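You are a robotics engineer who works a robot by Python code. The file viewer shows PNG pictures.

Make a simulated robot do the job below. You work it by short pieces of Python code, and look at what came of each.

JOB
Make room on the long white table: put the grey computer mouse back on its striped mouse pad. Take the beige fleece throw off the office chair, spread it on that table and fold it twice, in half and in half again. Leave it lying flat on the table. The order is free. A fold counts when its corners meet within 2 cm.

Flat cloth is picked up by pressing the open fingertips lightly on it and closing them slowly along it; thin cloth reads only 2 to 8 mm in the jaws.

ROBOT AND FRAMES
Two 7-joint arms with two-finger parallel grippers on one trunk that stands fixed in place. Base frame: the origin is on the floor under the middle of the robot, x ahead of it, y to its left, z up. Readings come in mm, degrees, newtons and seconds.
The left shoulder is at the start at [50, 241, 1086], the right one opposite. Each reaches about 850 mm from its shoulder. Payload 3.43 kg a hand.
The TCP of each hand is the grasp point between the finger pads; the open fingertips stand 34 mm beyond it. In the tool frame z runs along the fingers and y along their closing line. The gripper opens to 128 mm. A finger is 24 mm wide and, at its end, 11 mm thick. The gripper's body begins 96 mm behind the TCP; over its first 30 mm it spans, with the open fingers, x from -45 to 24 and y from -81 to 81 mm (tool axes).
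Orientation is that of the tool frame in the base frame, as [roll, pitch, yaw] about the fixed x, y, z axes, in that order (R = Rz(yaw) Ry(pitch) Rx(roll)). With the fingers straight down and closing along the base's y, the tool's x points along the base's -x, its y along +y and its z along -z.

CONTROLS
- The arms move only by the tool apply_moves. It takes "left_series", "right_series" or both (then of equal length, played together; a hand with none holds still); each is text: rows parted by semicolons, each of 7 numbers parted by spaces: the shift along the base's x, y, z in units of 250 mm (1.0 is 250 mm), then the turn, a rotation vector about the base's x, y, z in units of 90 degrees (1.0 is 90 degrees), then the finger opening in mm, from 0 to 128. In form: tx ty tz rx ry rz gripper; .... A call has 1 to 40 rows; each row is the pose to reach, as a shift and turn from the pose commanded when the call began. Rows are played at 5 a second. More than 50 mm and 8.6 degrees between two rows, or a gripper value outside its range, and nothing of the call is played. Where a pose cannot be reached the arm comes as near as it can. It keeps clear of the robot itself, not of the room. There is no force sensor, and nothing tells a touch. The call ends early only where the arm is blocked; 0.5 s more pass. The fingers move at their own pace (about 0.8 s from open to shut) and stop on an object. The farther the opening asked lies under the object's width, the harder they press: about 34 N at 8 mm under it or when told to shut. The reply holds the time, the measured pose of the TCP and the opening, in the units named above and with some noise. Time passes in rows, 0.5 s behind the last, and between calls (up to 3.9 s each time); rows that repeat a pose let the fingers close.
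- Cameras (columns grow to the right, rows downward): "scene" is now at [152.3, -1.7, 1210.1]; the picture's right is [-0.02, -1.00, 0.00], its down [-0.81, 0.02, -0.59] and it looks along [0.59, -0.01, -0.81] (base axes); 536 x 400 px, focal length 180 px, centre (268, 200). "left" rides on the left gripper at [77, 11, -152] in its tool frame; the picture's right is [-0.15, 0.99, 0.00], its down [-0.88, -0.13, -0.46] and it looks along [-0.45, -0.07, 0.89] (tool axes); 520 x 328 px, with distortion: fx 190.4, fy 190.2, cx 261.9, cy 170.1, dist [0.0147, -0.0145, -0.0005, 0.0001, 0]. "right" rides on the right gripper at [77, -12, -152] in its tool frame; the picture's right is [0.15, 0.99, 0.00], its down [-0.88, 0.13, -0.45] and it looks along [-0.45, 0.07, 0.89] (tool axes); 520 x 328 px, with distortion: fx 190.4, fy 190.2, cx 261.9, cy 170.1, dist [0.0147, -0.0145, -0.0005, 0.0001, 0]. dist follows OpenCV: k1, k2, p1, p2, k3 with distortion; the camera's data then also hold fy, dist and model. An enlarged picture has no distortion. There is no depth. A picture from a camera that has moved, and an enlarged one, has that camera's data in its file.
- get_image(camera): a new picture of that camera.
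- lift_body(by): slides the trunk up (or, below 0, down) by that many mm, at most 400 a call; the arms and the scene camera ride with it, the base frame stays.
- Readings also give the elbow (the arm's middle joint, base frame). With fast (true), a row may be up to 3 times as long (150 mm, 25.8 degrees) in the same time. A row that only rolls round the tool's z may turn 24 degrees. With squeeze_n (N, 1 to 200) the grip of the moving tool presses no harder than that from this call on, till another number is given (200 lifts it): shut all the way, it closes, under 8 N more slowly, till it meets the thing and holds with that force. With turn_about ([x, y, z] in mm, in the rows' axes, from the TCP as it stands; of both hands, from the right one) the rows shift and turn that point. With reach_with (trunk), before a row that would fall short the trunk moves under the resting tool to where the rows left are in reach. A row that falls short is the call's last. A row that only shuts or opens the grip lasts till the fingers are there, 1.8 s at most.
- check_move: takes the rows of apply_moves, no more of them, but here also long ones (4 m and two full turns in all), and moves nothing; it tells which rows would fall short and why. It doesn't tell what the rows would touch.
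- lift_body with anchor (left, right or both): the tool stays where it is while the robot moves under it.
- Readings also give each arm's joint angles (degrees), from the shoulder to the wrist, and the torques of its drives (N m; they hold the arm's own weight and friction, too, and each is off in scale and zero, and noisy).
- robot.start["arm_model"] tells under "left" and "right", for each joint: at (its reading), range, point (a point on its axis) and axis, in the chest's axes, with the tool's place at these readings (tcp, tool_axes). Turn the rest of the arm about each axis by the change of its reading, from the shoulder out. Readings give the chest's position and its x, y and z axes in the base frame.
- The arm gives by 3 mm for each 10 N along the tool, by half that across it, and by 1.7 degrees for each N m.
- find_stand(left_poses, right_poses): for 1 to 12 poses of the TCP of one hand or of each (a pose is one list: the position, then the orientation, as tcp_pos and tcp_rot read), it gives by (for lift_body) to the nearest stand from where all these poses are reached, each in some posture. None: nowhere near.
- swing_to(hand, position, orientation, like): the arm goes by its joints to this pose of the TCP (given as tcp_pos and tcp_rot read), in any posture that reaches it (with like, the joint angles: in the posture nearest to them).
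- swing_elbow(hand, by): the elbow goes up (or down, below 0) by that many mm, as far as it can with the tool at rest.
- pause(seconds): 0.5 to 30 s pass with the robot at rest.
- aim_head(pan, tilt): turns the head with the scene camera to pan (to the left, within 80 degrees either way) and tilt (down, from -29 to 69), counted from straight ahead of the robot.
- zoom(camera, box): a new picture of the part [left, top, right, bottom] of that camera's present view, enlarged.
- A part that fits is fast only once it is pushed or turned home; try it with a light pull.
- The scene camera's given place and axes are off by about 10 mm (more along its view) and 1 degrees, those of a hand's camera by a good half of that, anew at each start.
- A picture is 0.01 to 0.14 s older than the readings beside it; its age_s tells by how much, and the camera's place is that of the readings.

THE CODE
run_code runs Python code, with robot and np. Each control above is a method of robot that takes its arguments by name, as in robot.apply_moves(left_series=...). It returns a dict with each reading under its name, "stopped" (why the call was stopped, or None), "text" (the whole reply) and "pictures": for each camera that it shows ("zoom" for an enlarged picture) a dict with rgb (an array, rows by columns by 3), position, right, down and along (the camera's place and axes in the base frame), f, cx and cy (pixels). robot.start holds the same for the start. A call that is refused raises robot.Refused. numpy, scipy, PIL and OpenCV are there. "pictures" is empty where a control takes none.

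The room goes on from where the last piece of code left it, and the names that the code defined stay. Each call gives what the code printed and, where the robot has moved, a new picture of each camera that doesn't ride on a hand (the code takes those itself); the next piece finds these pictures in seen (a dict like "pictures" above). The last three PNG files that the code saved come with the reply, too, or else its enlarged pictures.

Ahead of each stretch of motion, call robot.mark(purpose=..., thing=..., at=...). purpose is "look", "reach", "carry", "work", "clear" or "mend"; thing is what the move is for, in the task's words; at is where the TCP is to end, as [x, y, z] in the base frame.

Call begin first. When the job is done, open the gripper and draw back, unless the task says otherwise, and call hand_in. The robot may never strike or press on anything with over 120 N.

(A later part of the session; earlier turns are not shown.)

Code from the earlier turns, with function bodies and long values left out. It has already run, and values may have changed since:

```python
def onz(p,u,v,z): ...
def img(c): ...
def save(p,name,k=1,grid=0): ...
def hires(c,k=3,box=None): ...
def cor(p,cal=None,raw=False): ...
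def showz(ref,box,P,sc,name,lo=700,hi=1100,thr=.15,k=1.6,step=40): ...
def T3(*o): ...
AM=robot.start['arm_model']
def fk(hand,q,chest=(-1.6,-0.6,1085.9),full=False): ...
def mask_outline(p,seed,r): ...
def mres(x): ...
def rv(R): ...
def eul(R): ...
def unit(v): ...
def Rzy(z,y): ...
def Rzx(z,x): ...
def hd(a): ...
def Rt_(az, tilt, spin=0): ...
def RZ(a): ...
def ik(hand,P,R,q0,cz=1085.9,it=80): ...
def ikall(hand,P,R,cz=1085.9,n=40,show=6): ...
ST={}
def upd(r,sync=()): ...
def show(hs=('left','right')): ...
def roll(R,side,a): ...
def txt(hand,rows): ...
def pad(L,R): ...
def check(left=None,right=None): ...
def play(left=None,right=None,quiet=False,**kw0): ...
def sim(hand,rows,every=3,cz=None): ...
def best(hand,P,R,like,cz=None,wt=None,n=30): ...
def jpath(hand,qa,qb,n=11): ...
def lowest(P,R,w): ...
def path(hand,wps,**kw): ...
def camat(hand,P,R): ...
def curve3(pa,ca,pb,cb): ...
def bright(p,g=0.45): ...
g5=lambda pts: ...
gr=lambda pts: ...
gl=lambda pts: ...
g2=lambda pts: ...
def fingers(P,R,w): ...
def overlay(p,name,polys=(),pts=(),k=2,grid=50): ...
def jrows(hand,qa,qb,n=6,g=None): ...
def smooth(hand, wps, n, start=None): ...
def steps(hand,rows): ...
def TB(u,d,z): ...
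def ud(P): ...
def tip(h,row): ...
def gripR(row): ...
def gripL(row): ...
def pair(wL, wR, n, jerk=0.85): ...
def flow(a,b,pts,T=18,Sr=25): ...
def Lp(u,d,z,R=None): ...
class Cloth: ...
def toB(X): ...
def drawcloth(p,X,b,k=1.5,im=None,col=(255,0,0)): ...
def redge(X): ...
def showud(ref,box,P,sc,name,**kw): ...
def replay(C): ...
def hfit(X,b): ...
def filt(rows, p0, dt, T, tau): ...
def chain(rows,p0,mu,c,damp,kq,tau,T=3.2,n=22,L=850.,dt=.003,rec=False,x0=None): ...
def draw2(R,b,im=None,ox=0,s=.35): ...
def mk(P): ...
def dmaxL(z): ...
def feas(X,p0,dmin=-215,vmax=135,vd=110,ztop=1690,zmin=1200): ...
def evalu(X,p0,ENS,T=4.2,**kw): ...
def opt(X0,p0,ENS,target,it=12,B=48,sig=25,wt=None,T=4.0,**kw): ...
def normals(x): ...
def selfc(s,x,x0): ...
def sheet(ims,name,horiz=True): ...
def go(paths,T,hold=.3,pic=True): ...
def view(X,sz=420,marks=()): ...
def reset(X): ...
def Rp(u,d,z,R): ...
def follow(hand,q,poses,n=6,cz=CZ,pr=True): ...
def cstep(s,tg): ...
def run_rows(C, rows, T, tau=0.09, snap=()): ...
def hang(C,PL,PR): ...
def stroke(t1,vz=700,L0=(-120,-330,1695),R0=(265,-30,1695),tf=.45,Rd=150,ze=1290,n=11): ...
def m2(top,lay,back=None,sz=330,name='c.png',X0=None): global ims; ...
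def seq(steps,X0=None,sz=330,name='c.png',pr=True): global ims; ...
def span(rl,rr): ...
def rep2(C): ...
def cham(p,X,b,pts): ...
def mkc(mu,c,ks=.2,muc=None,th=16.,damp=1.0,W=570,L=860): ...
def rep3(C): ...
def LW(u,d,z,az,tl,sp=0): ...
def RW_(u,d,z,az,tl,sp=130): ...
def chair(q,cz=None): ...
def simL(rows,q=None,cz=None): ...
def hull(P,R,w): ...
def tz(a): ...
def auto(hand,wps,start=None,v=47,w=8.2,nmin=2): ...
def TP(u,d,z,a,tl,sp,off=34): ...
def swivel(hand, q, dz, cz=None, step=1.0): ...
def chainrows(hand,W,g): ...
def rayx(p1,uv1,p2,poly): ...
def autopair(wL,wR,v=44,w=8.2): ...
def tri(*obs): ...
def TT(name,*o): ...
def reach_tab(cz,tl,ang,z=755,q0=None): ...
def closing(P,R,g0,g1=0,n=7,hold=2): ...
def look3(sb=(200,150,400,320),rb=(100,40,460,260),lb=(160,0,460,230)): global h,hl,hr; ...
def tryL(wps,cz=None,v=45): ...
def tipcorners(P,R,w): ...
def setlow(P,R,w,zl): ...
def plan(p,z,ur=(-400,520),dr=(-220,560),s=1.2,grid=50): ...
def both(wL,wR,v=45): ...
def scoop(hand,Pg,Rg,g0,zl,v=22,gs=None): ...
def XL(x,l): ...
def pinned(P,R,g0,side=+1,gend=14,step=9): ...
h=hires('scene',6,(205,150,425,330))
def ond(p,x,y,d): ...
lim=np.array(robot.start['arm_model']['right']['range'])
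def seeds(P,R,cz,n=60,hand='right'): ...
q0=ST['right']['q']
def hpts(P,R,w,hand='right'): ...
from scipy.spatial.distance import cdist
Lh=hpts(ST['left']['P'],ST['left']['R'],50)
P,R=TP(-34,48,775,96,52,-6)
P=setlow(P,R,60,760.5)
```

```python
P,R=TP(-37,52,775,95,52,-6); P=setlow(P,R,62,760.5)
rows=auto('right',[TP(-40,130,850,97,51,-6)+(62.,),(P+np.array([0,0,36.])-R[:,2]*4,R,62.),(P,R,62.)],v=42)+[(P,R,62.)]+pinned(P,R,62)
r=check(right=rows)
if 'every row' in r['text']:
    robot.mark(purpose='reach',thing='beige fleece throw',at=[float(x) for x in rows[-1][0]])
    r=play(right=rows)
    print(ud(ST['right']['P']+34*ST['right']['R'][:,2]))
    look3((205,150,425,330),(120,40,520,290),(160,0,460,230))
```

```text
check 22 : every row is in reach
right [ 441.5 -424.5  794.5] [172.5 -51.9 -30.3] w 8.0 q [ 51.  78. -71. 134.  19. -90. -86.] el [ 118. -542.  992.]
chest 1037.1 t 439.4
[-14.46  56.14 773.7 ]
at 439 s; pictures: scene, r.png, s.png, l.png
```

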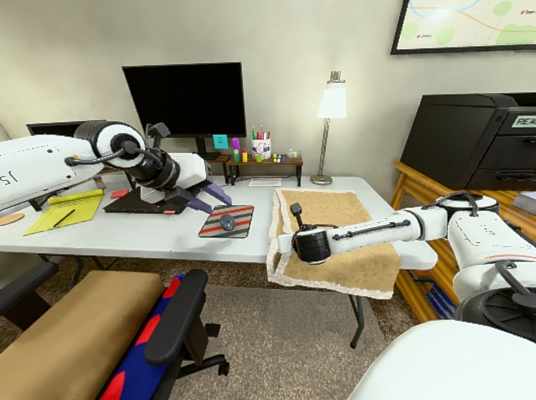

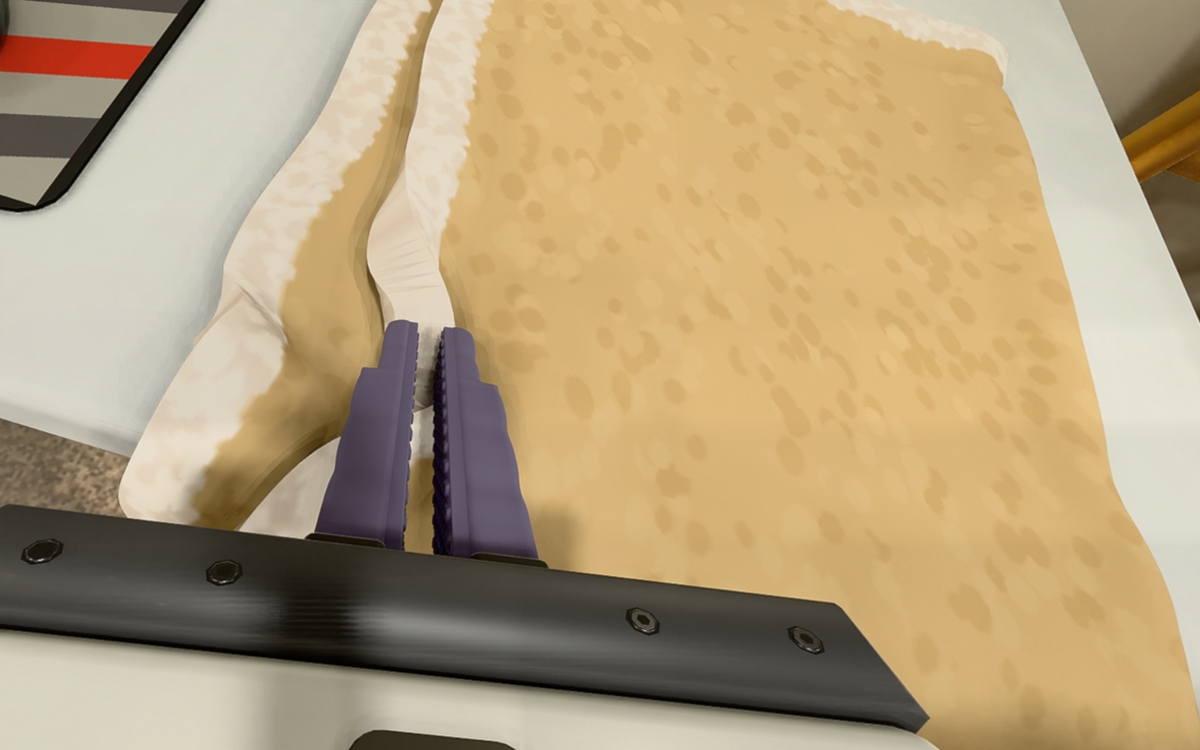

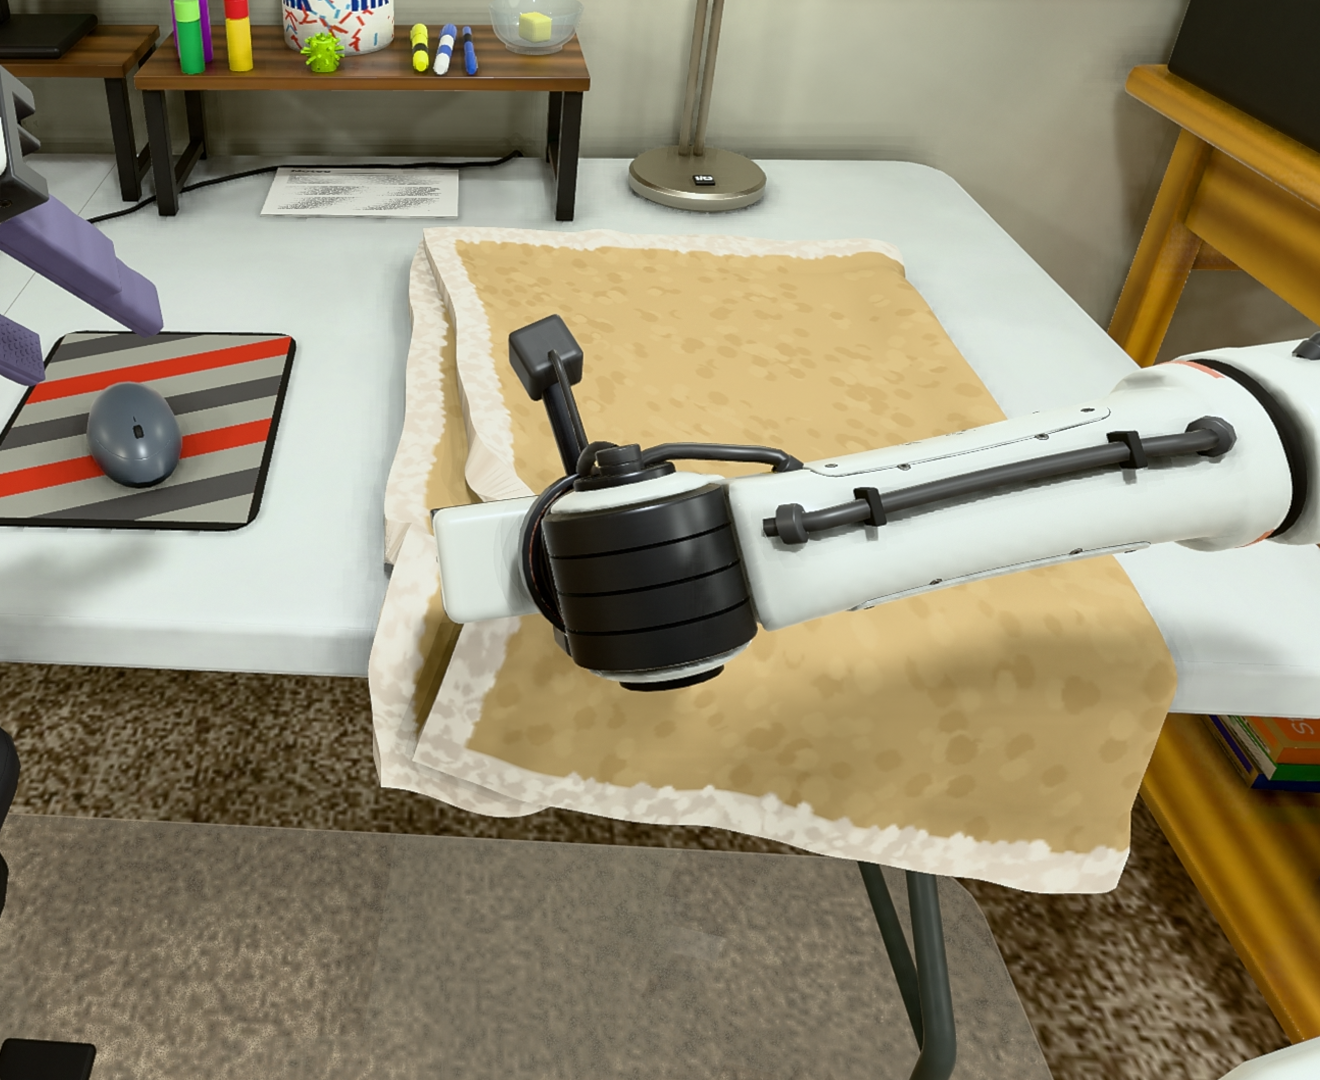

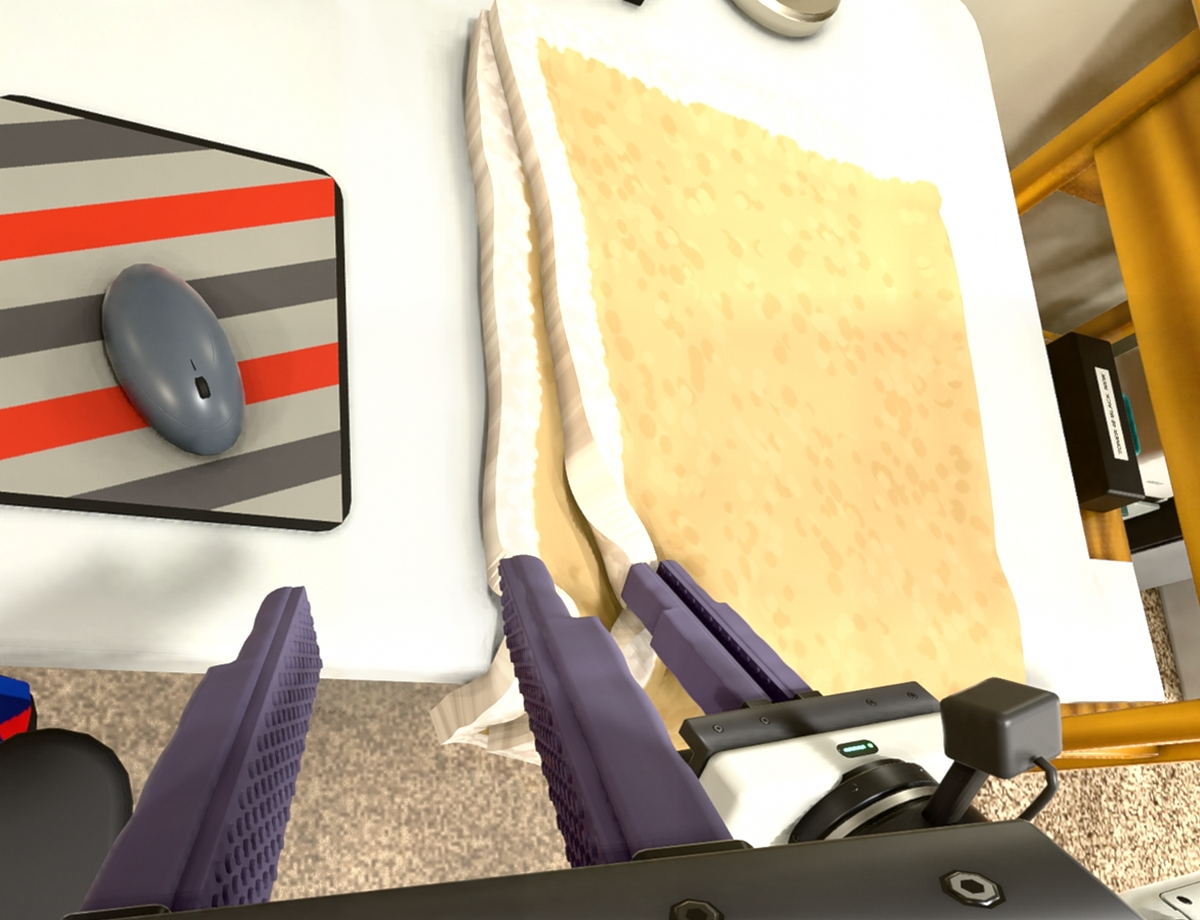

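```python
wps=[TP(-17,60,812,95,52,-6)+(0.,),TP(-42,64,842,96,52,-6)+(0.,),TP(-74,60,818,96,52,-6)+(0.,),TP(-80,56,792,95,52,-6)+(0.,)]
rows=auto('right',wps,v=24)
r=check(right=rows)
if 'every row' in r['text']:
    robot.mark(purpose='work',thing='beige fleece throw',at=[float(x) for x in rows[-1][0]])
    r=play(right=rows)
    look3((205,150,425,330),(120,40,520,290),(160,0,460,230))
```

```text
check 11 : every row is in reach
right [ 488.  -376.9  812.1] [172.2 -51.9 -29.7] w 8.0 q [ 58.  64. -71. 128.  21. -99. -89.] el [ 182. -513.  962.]
chest 1037.8 t 441.9
at 442 s; pictures: scene, r.png, s.png, l.png
```

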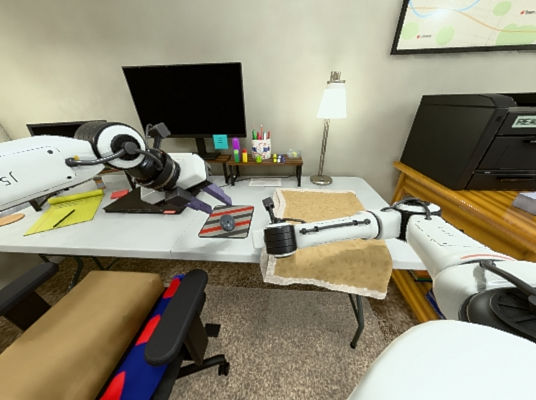

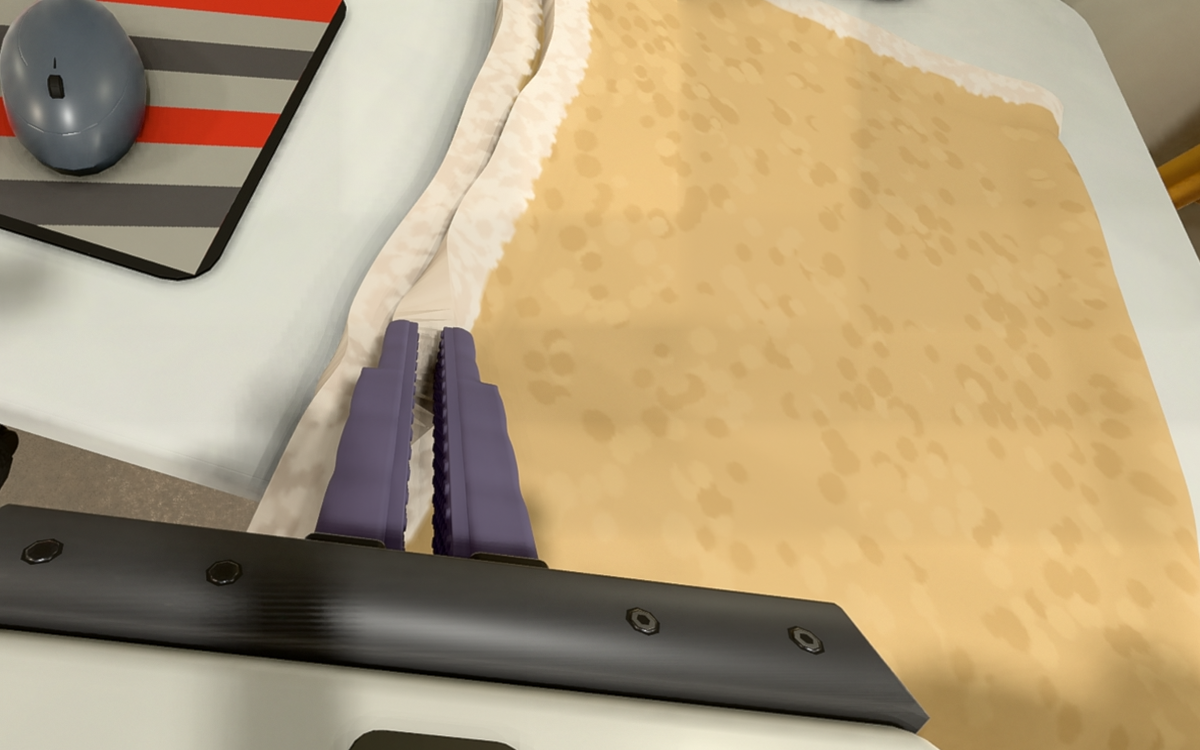

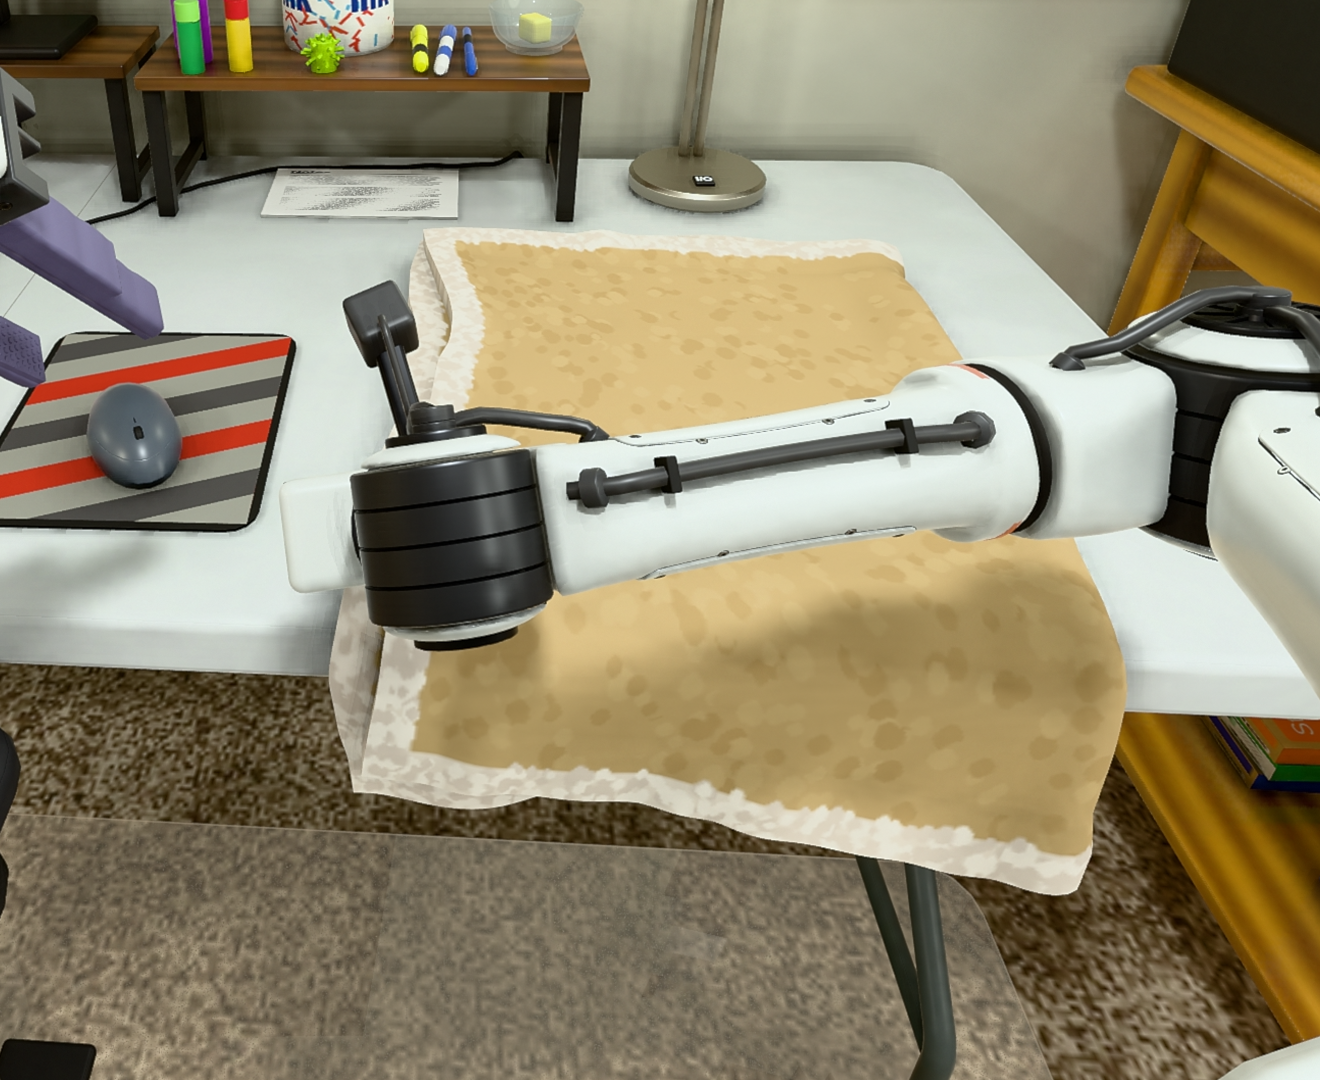

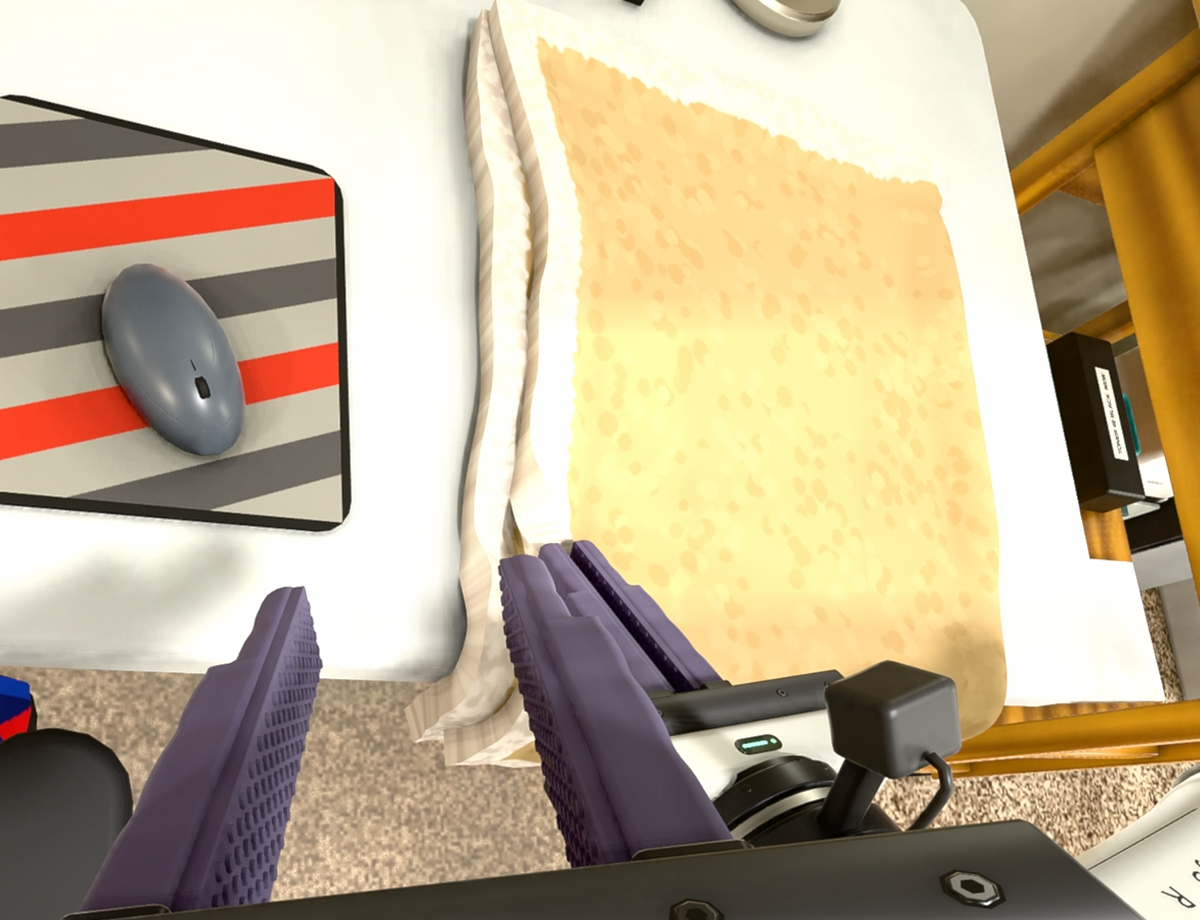

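```python
P,R=TP(-86,54,778,95,52,-6); P=setlow(P,R,8,765)
rows=[(P,R,0.)]
for g in (18,30,42,54):
    rows.append((P-R[:,1]*(g-8)/2+np.array([0,0,(g-8)*0.04]),R,float(g)))
Pe=rows[-1][0]
rows+=[rows[-1]]
rows+=auto('right',[(Pe+np.array([0,0,34.])-R[:,2]*6,R,54.),TP(20,70,890,105,52,-20)+(70.,)],start=rows[-1],v=40)
print(min(cdist(hpts(p,R_,g),Lh).min() for p,R_,g in rows))
r=check(right=rows)
if 'every row' in r['text']:
    robot.mark(purpose='clear',thing='beige fleece throw',at=[float(x) for x in rows[-1][0]])
    r=play(right=rows)
    look3((205,150,425,330),(0,0,520,290),(160,0,460,230))
```

```text
41.44334234719348
check 16 : every row is in reach
right [ 423.9 -462.3  909.2] [156.5 -48.2   0.4] w 69.5 q [  64.  100.  -62.  140.   44.  -74. -120.] el [  22. -549. 1062.]
chest 1037.8 t 445.7
at 446 s; pictures: scene, r.png, s.png, l.png
```

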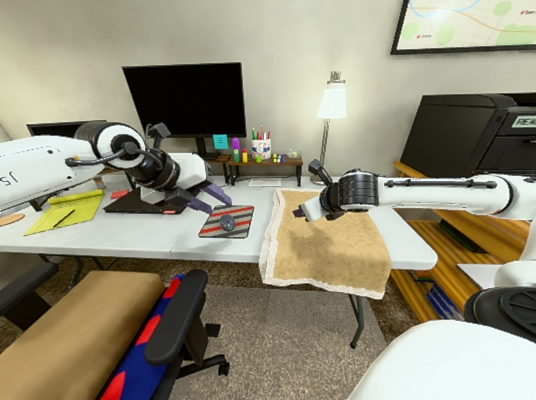

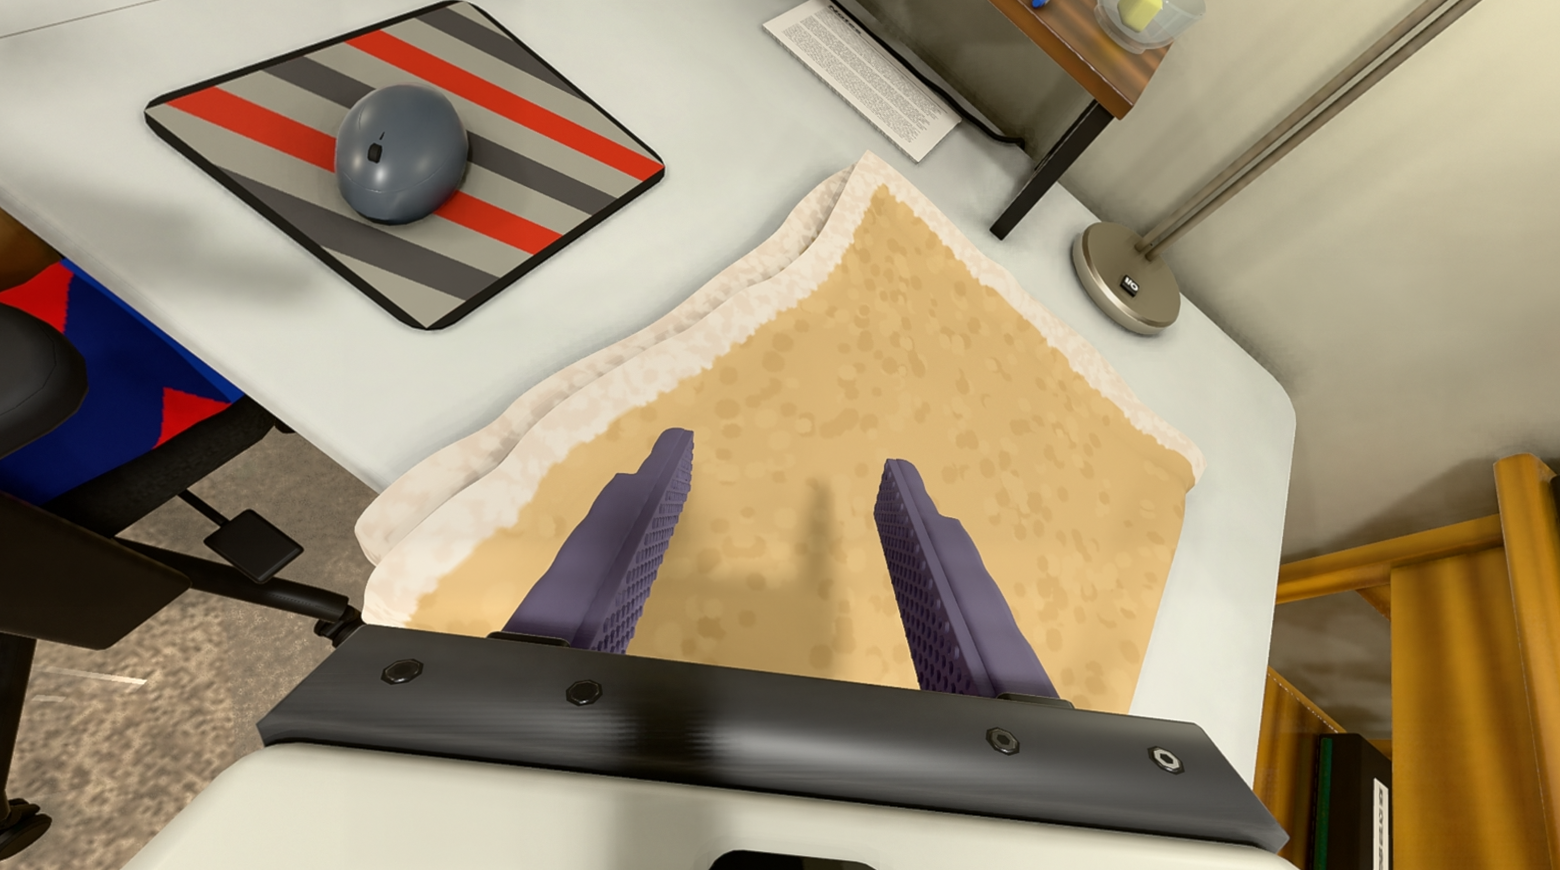

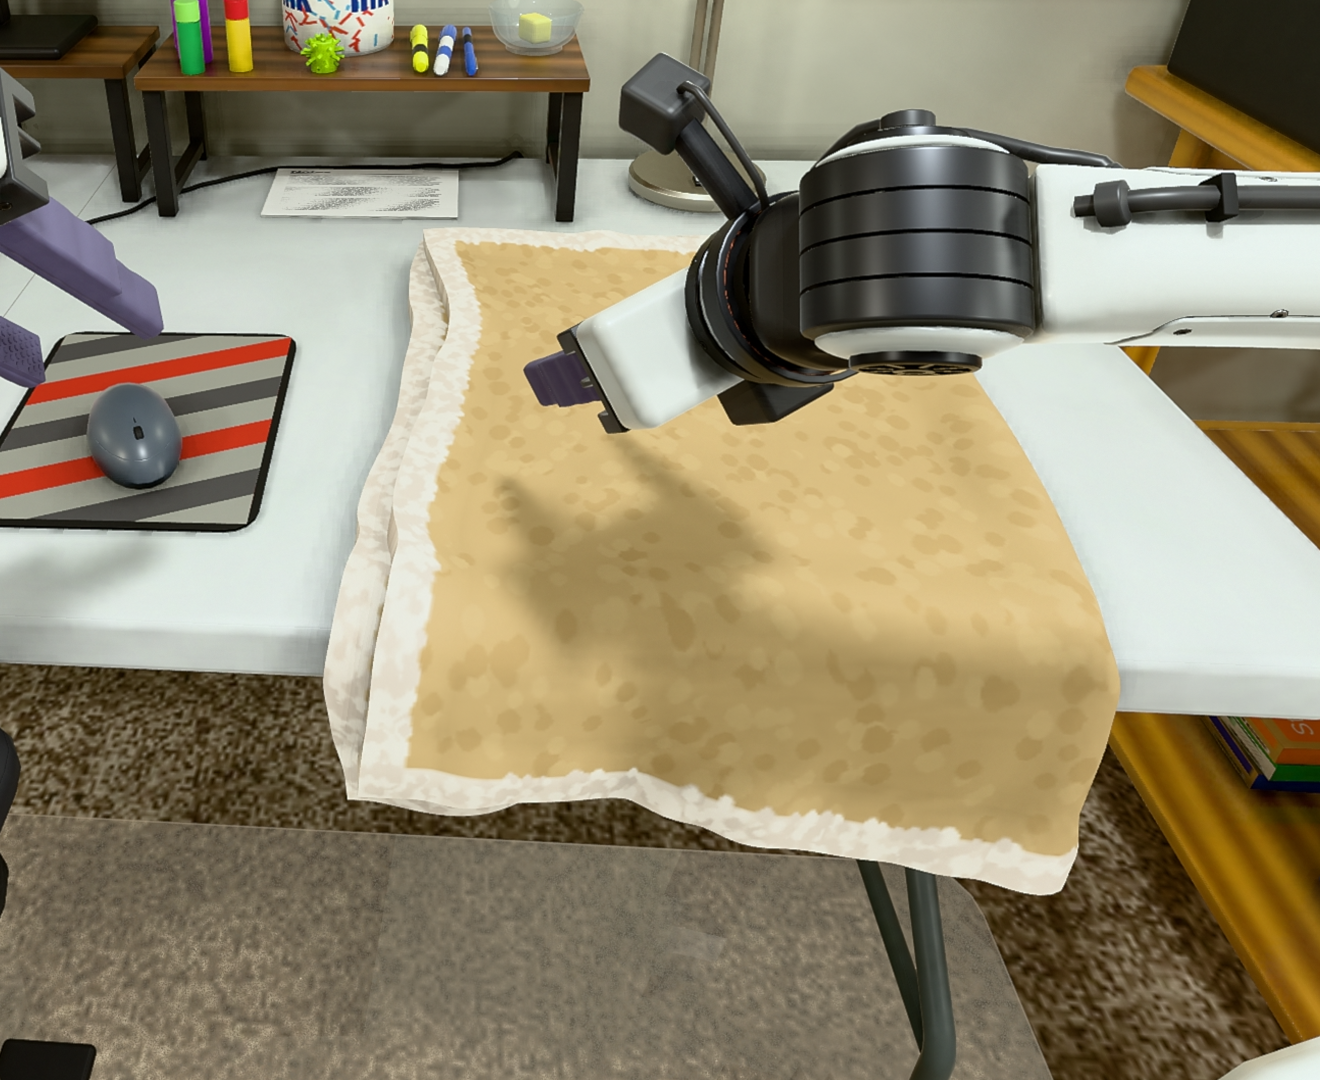

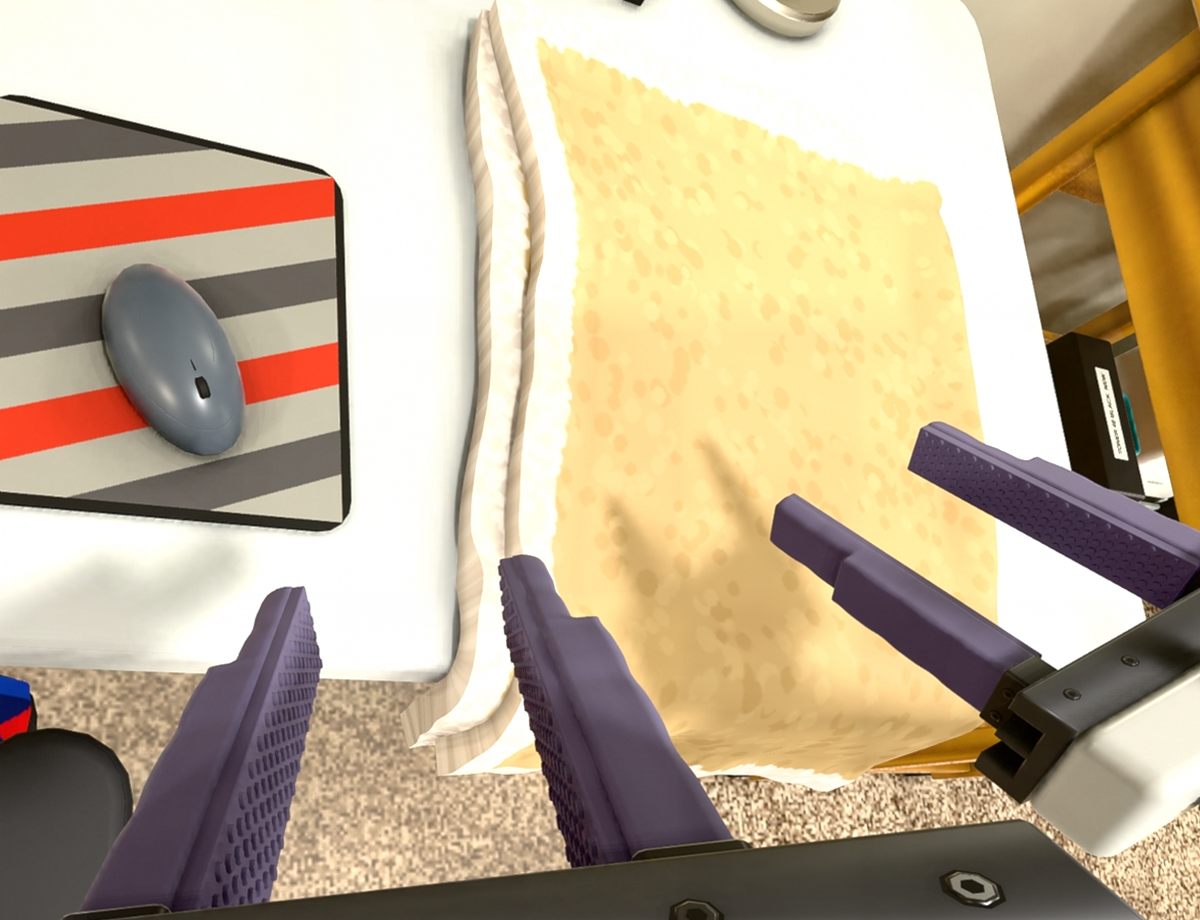

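```python
hs=hires('scene',5,(340,100,536,380)); hs['cam']='scene'; save(hs,'s.png',1,False)
hl=hires('left',4,(330,0,520,260)); hl['cam']='left'; save(hl,'l.png',1,False)
hr=hires('right',4,(360,80,520,328)); hr['cam']='right'; save(hr,'r.png',1,False)
```

```text
at 446 s; pictures: s.png, l.png, r.png
```

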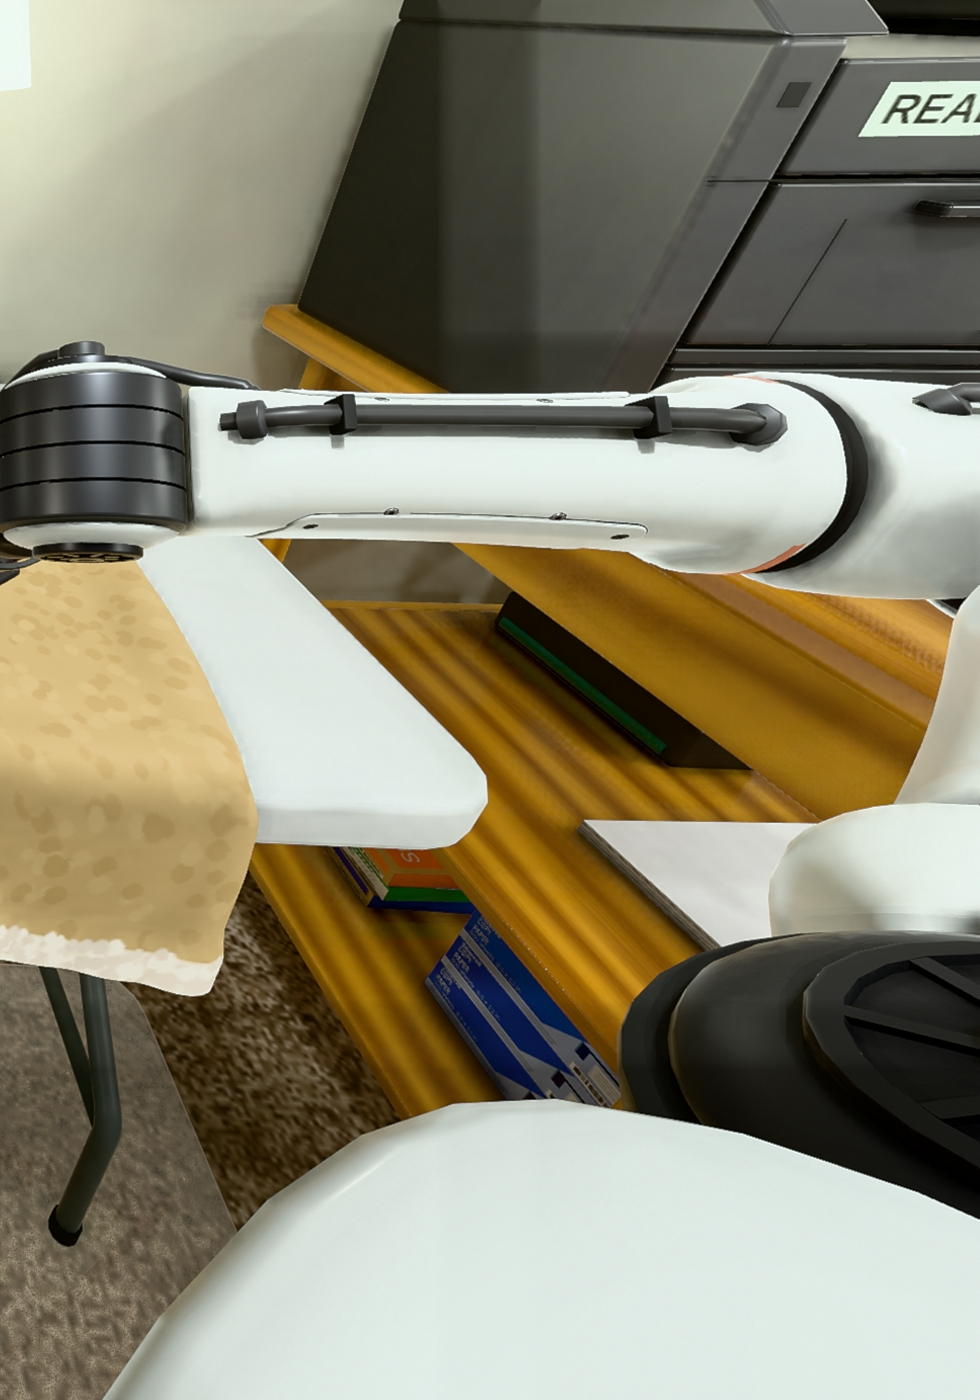

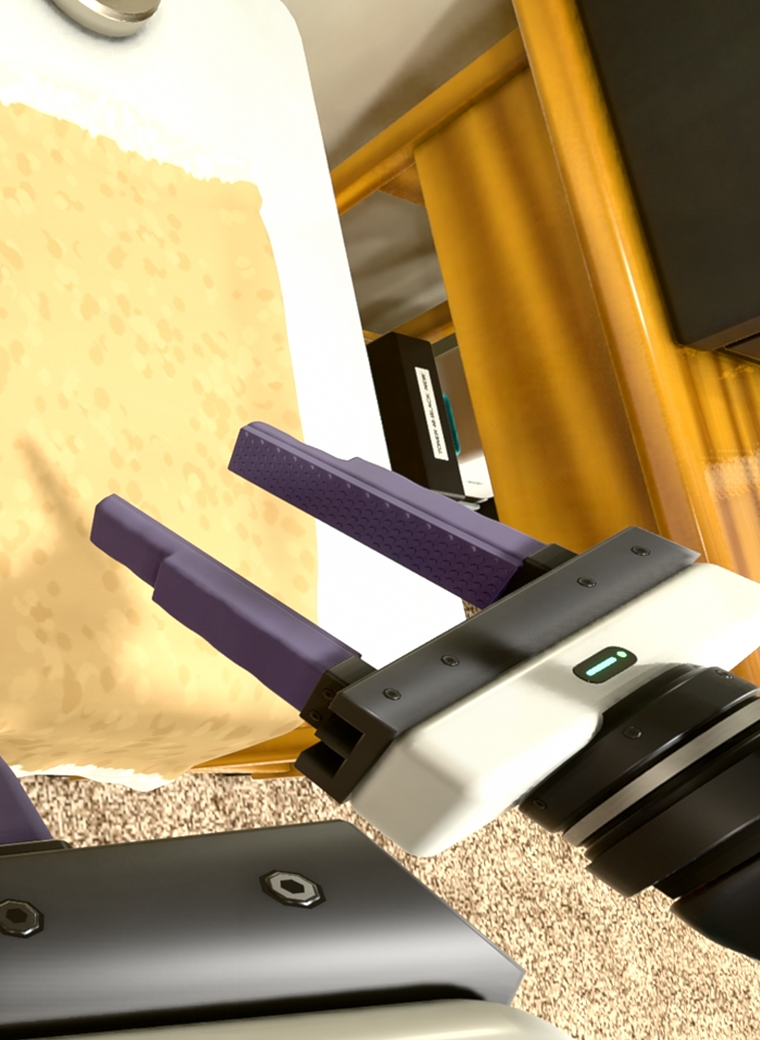

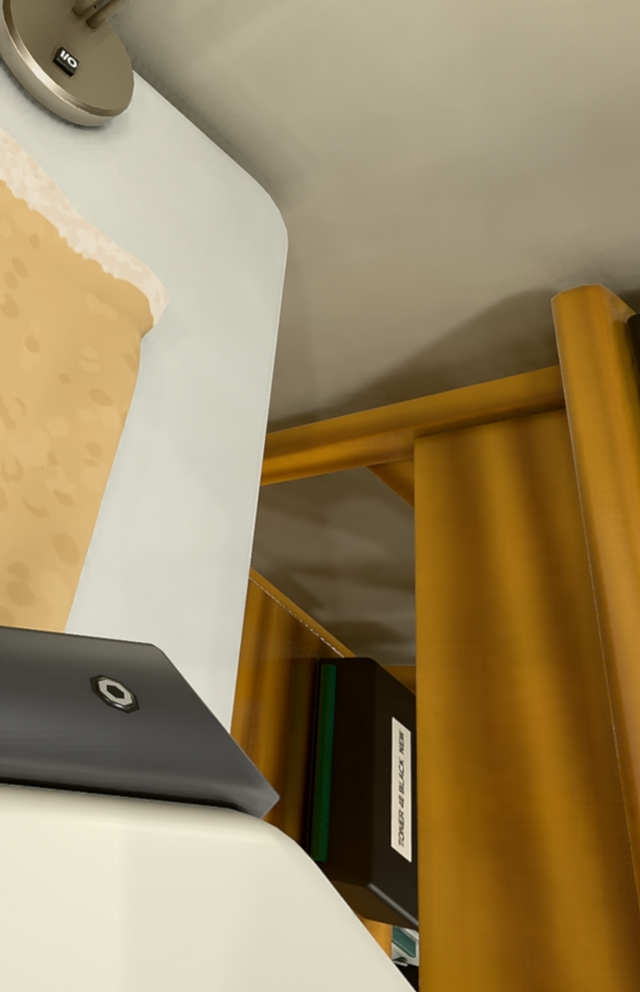

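```python
a=TT('top corner',(hs,264,322),(hr,553,300))
b=TT('apron corner',(hl,414,148),(hr,414,437))
for (x,y) in [(620,570),(930,715)]: print('top edge',ud(onz(cor(hs),x,y,a[2])).round())
for (x,y) in [(460,545),(810,815)]: print('apron bottom',ud(onz(cor(hs),x,y,b[2])).round())
for (x,y) in [(540,100),(660,520)]: print('top edge L',ud(onz(cor(hl),x,y,a[2])).round())
def Fpath(sp0=-180,a0=142,tl0=80):
    return [TP(150,20,900,118,58,sp0*0.35),TP(290,-80,800,135,70,sp0*0.75),TP(320,-60,660,a0,tl0,sp0),TP(252,-32,640,a0,tl0,sp0),
            TP(255,-100,700,a0,tl0,sp0+45),TP(255,-100,800,a0,tl0-5,sp0+90),TP(258,-10,920,138,70,sp0+150),TP(262,150,1000,130,62,sp0+180),TP(272,290,930,122,57,sp0+190),TP(278,345,815,118,55,sp0+195)]
Q=follow('right',ST['right']['q'],Fpath(),n=10,cz=1037)
r=check(right=[p+(80.,) for p in Fpath()])
```

```text
top corner [626. 689. 829.] [2.4 2.4]
apron corner [715. 661. 690.] [1.5 1.5]
top edge [593. 146. 829.]
top edge [639.   1. 829.]
apron bottom [715. 401. 690.]
apron bottom [706.  53. 690.]
top edge L [616. 547. 829.]
top edge L [617. 139. 829.]
   [  58  147  -81  143   35  -13 -172] 5.8 0.2 el [ 415. -394. 1173.] wr [ 254. -179. 1040.]
   [  53  141 -132  110 -135  -61 -113] 0.0 0.0 el [ 418. -369. 1168.] wr [ 469. -259.  892.]
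   [  98  141 -147   79 -164  -65 -142] 34.4 4.0 el [ 443. -398.  989.] wr [ 516. -226.  753.]
   [ 100  140 -147   88 -164  -52 -144] 43.6 4.9 el [ 442. -387.  980.] wr [ 453. -197.  748.]
   [  92  147 -147   95 -164  -60 -103] 11.0 1.1 el [ 442. -429. 1009.] wr [ 463. -261.  762.]
   [  64  145 -134  110 -148  -61  -63] 0.0 0.0 el [ 431. -404. 1132.] wr [ 460. -261.  870.]
   [  29  147 -106  113 -126  -65    6] 0.0 0.0 el [ 356. -335. 1253.] wr [ 447. -180. 1012.]
   [   3  146  -81   92 -115  -60   64] 0.0 0.0 el [ 279. -251. 1282.] wr [ 415.  -33. 1127.]
   [ -21  128  -62   63 -114  -51   89] 0.0 0.0 el [ 266. -147. 1199.] wr [ 392.   98. 1077.]
   [ -54  113  -31   41 -116  -45  100] 0.0 0.0 el [ 269. -102. 1090.] wr [382. 150. 970.]
check 10 : right hand would fall short: row 1, 2, 3, 4 (row 1: joint 4 at its end (1 is at the shoulder); short by 104.0 mm and 37.0 degrees; another posture of the arm reaches the last pose; with reach_with the robot looks for a place from which the rows are in reach)
at 446 s; pictures: scene
```

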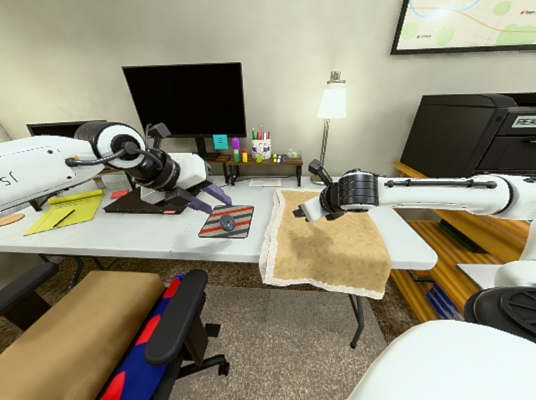

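```python
def selfmotion(P,R,cz,n=120,hand='right'):
    S=seeds(P,R,cz,n,hand); L=np.array(AM[hand]['range'])
    return sorted(S,key=lambda q:-np.min(np.minimum(q-L[:,0],L[:,1]-q)))
FP=Fpath()
S=selfmotion(*FP[2],1037,150)
for q in S:
    if q[2]<20 and q[5]<0 or (q[2]<20 and q[5]>0):
        pts=fk('right',q,(-1.6,-.6,1037),True)[2]
        print(np.round(q).astype(int),'el',ud(pts[3]).round(),'wr',ud(pts[5]).round())
```

```text
[-48  77 -62  65  80 103  11] el [ 389. -209.  972.] wr [ 530. -224.  707.]
[-46  77 -65  65  81 104  11] el [ 387. -206.  971.] wr [ 530. -224.  707.]
[-59  75 -47  65  75 100  12] el [ 397. -220.  977.] wr [ 530. -224.  707.]
[-61  75 -44  65  74  99  12] el [ 399. -223.  978.] wr [ 530. -224.  707.]
[-61  75 -43  65  74  99  12] el [ 399. -223.  978.] wr [ 530. -224.  707.]
[  -9   77 -113   65   93  112   10] el [ 363. -182.  954.] wr [ 530. -224.  707.]
[ -50   77  -59   65 -101 -103 -169] el [ 390. -210.  973.] wr [ 529. -224.  707.]
[ -10   77 -113   65  -87 -112 -170] el [ 363. -182.  954.] wr [ 529. -224.  707.]
[  -2   77 -123   65  -84 -114 -170] el [ 357. -178.  949.] wr [ 529. -224.  707.]
[-65  73 -36  65  71  98  12] el [ 404. -230.  980.] wr [ 530. -224.  707.]
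[ 114  147 -145   65   -2   74   46] el [ 422. -408.  919.] wr [ 530. -224.  707.]
[   0   76 -127   65   97  115   11] el [ 355. -176.  947.] wr [ 530. -224.  707.]
[   0   76 -127   65   97  115   11] el [ 355. -176.  947.] wr [ 530. -224.  707.]
[ 113  145 -147   65    1   74   45] el [ 425. -403.  924.] wr [ 530. -224.  707.]
[   1   76 -128   65   97  115   11] el [ 355. -176.  946.] wr [ 530. -224.  707.]
[ 113  145 -147   65    1   74   45] el [ 425. -403.  924.] wr [ 530. -224.  707.]
[ 114  147 -144   65   -3   74   47] el [ 422. -409.  917.] wr [ 530. -224.  707.]
[ 113  145 -147   65    1   74   44] el [ 425. -403.  924.] wr [ 530. -224.  707.]
[ 113  145 -147   65    1   74   44] el [ 425. -403.  925.] wr [ 530. -224.  707.]
[ 115  147 -144   65   -3   74   47] el [ 421. -410.  917.] wr [ 530. -224.  707.]
[   2   76 -129   65  -82 -115 -169] el [ 354. -175.  946.] wr [ 529. -224.  707.]
[   2   76 -129   65  -82 -115 -169] el [ 354. -175.  946.] wr [ 529. -224.  707.]
[   2   76 -129   65  -82 -115 -169] el [ 354. -175.  946.] wr [ 529. -224.  707.]
[ 113  145 -147   65    1   74   44] el [ 425. -403.  925.] wr [ 530. -224.  707.]
[ 115  147 -144   65   -3   74   47] el [ 421. -410.  917.] wr [ 530. -224.  707.]
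[   1   76 -129   65   98  115   11] el [ 354. -175.  946.] wr [ 530. -224.  707.]
[-66  73 -35  65  70  97  13] el [ 405. -232.  980.] wr [ 530. -224.  707.]
[   1   76 -129   65   98  115   11] el [ 354. -175.  946.] wr [ 530. -224.  707.]
[   1   76 -129   65   98  115   11] el [ 354. -175.  946.] wr [ 530. -224.  707.]
[ 113  145 -147   65    1   74   44] el [ 425. -403.  925.] wr [ 530. -224.  707.]
at 446 s; pictures: none, as the robot has not moved
```

```python
for sp0 in (-180,):
  FP=Fpath(sp0)
  for q in ([-59,75,-47,65,75,100,12],[-59,75,-47,65,-105,-100,-168],[-40,30,45,65,-30,85,60],[-40,30,45,65,150,-85,-120],[-25,20,80,65,-75,100,75],[-25,20,80,65,105,-100,-105]):
    q=np.array(q,float)
    for k in range(3): q,a,b=ik('right',*FP[2],q,1037)
    print('start',q.round(),round(a,1))
    Q=follow('right',q,FP[3:],n=10,cz=1037)
```

```text
start [-59.  75. -47.  65.  75. 100.  12.] 0.0
   [-53  78 -44  74  74  89   6] 0.1 0.0 el [ 387. -203.  978.] wr [ 462. -196.  687.]
   [-65  88 -51  92  81 106  38] 0.0 0.0 el [ 367. -171. 1016.] wr [ 465. -264.  747.]
   [-66 108 -66 109  88 115  82] 41.3 2.9 el [ 295. -112. 1062.] wr [ 446. -251.  842.]
   [-36 134 -99 113  90 115 170] 0.0 0.0 el [ 220. -128. 1202.] wr [ 447. -180. 1012.]
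   [ 88 128 -73  92 127 -52 141] 0.0 0.0 el [ 442. -322. 1050.] wr [ 415.  -33. 1127.]
   [ 80 104 -76  63 123 -46 149] 0.0 0.0 el [ 392. -202. 1051.] wr [ 392.   98. 1077.]
   [ 78  89 -97  41 151 -37 134] 0.0 0.0 el [ 339. -142. 1029.] wr [382. 150. 970.]
start [ -59.   75.  -47.   65. -105. -100. -168.] 0.0
   [ -65   74  -26   74 -113  -85 -172] 0.1 0.0 el [ 401. -224.  980.] wr [ 462. -196.  687.]
   [ -66   88  -51   92  -99 -106 -142] 0.0 0.0 el [ 367. -171. 1016.] wr [ 465. -264.  747.]
   [ -39  108  -92  110  -99 -115  -97] 0.0 0.0 el [ 315. -131. 1098.] wr [ 461. -261.  870.]
   [ -36  134  -99  113  -90 -115  -10] 0.0 0.0 el [ 219. -128. 1202.] wr [ 447. -180. 1012.]
   [ -49  147  -96   92  -70 -104   62] 0.0 0.0 el [ 137. -115. 1203.] wr [ 415.  -33. 1127.]
   [-60 137 -81  63 -65 -79  90] 0.0 0.0 el [ 163.  -86. 1141.] wr [ 392.   98. 1077.]
   [-66 120 -45  41 -90 -53  97] 0.0 0.0 el [ 234.  -86. 1083.] wr [382. 150. 970.]
start [-54.  23.  53.  65. -29.  78.  61.] 0.0
   [-50  21  48  74 -33  67  62] 0.1 0.0 el [ 372. -437.  843.] wr [ 462. -196.  687.]
   [-66  13  51  92 -26  64 107] 0.0 0.0 el [ 386. -508.  904.] wr [ 465. -264.  747.]
   [-66   5  69 106 -38  67 172] 13.2 3.8 el [ 367. -540.  906.] wr [ 466. -263.  845.]
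   [-66  22  92 113 128 -63  94] 0.0 0.0 el [ 412. -465.  923.] wr [ 447. -180. 1012.]
   [-66  56 101  92 107 -67 150] 0.1 0.0 el [ 429. -292.  976.] wr [ 415.  -33. 1127.]
   [-66  76  84  63 107 -54 154] 0.0 0.0 el [ 387. -196. 1013.] wr [ 392.   98. 1077.]
   [-66  91  45  41 155 -37 133] 0.0 0.0 el [ 338. -141. 1033.] wr [382. 150. 970.]
start [ -54.   23.   53.   65.  151.  -78. -119.] 0.0
   [ -50   21   48   74  147  -67 -118] 0.1 0.0 el [ 372. -437.  843.] wr [ 461. -196.  687.]
   [-66  13  51  92 154 -64 -73] 0.0 0.0 el [ 385. -508.  904.] wr [ 464. -264.  747.]
   [-66   5  72 110 138 -67   1] 0.0 0.0 el [ 365. -543.  906.] wr [ 460. -261.  870.]
   [-66  22  92 113 128 -63  94] 0.0 0.0 el [ 412. -465.  923.] wr [ 447. -180. 1012.]
   [-66  56 101  92 107 -67 150] 0.1 0.0 el [ 429. -292.  976.] wr [ 415.  -33. 1127.]
   [-66  76  84  63 107 -54 154] 0.0 0.0 el [ 387. -196. 1013.] wr [ 392.   98. 1077.]
   [-66  91  45  41 155 -37 133] 0.0 0.0 el [ 338. -141. 1033.] wr [382. 150. 970.]
start [-29.  14.  88.  65. -72.  98.  78.] 0.1
   [-23   9  82  74 -76  91  80] 0.1 0.0 el [ 265. -412.  756.] wr [ 462. -196.  687.]
   [-33  -1  84  92 -67  91 132] 0.1 0.0 el [ 265. -486.  776.] wr [ 465. -264.  747.]
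   [-66   5  69 106 -38  67 172] 13.2 3.8 el [ 367. -540.  906.] wr [ 466. -263.  845.]
   [-66  22  92 113 128 -63  94] 0.0 0.0 el [ 412. -465.  923.] wr [ 447. -180. 1012.]
   [-66  56 101  92 107 -67 150] 0.1 0.0 el [ 429. -292.  976.] wr [ 415.  -33. 1127.]
   [-66  76  84  63 107 -54 154] 0.0 0.0 el [ 387. -196. 1013.] wr [ 392.   98. 1077.]
   [-66  91  45  41 155 -37 133] 0.0 0.0 el [ 338. -141. 1033.] wr [382. 150. 970.]
start [ -29.   14.   88.   65.  108.  -98. -102.] 0.1
   [ -23    9   82   74  104  -91 -100] 0.1 0.0 el [ 264. -412.  756.] wr [ 461. -196.  687.]
   [-33  -1  84  92 113 -91 -48] 0.1 0.0 el [ 265. -487.  776.] wr [ 464. -264.  747.]
   [-47   1  86 110 121 -82  14] 0.0 0.0 el [ 314. -519.  824.] wr [ 461. -261.  870.]
   [-66  22  92 113 128 -63  94] 0.0 0.0 el [ 412. -465.  923.] wr [ 447. -180. 1012.]
   [-66  56 101  92 107 -67 150] 0.0 0.0 el [ 429. -292.  976.] wr [ 415.  -33. 1127.]
   [-66  76  84  63 107 -54 154] 0.0 0.0 el [ 387. -196. 1013.] wr [ 392.   98. 1077.]
   [-66  91  45  41 155 -37 133] 0.0 0.0 el [ 338. -141. 1033.] wr [382. 150. 970.]
at 446 s; pictures: none, as the robot has not moved
```

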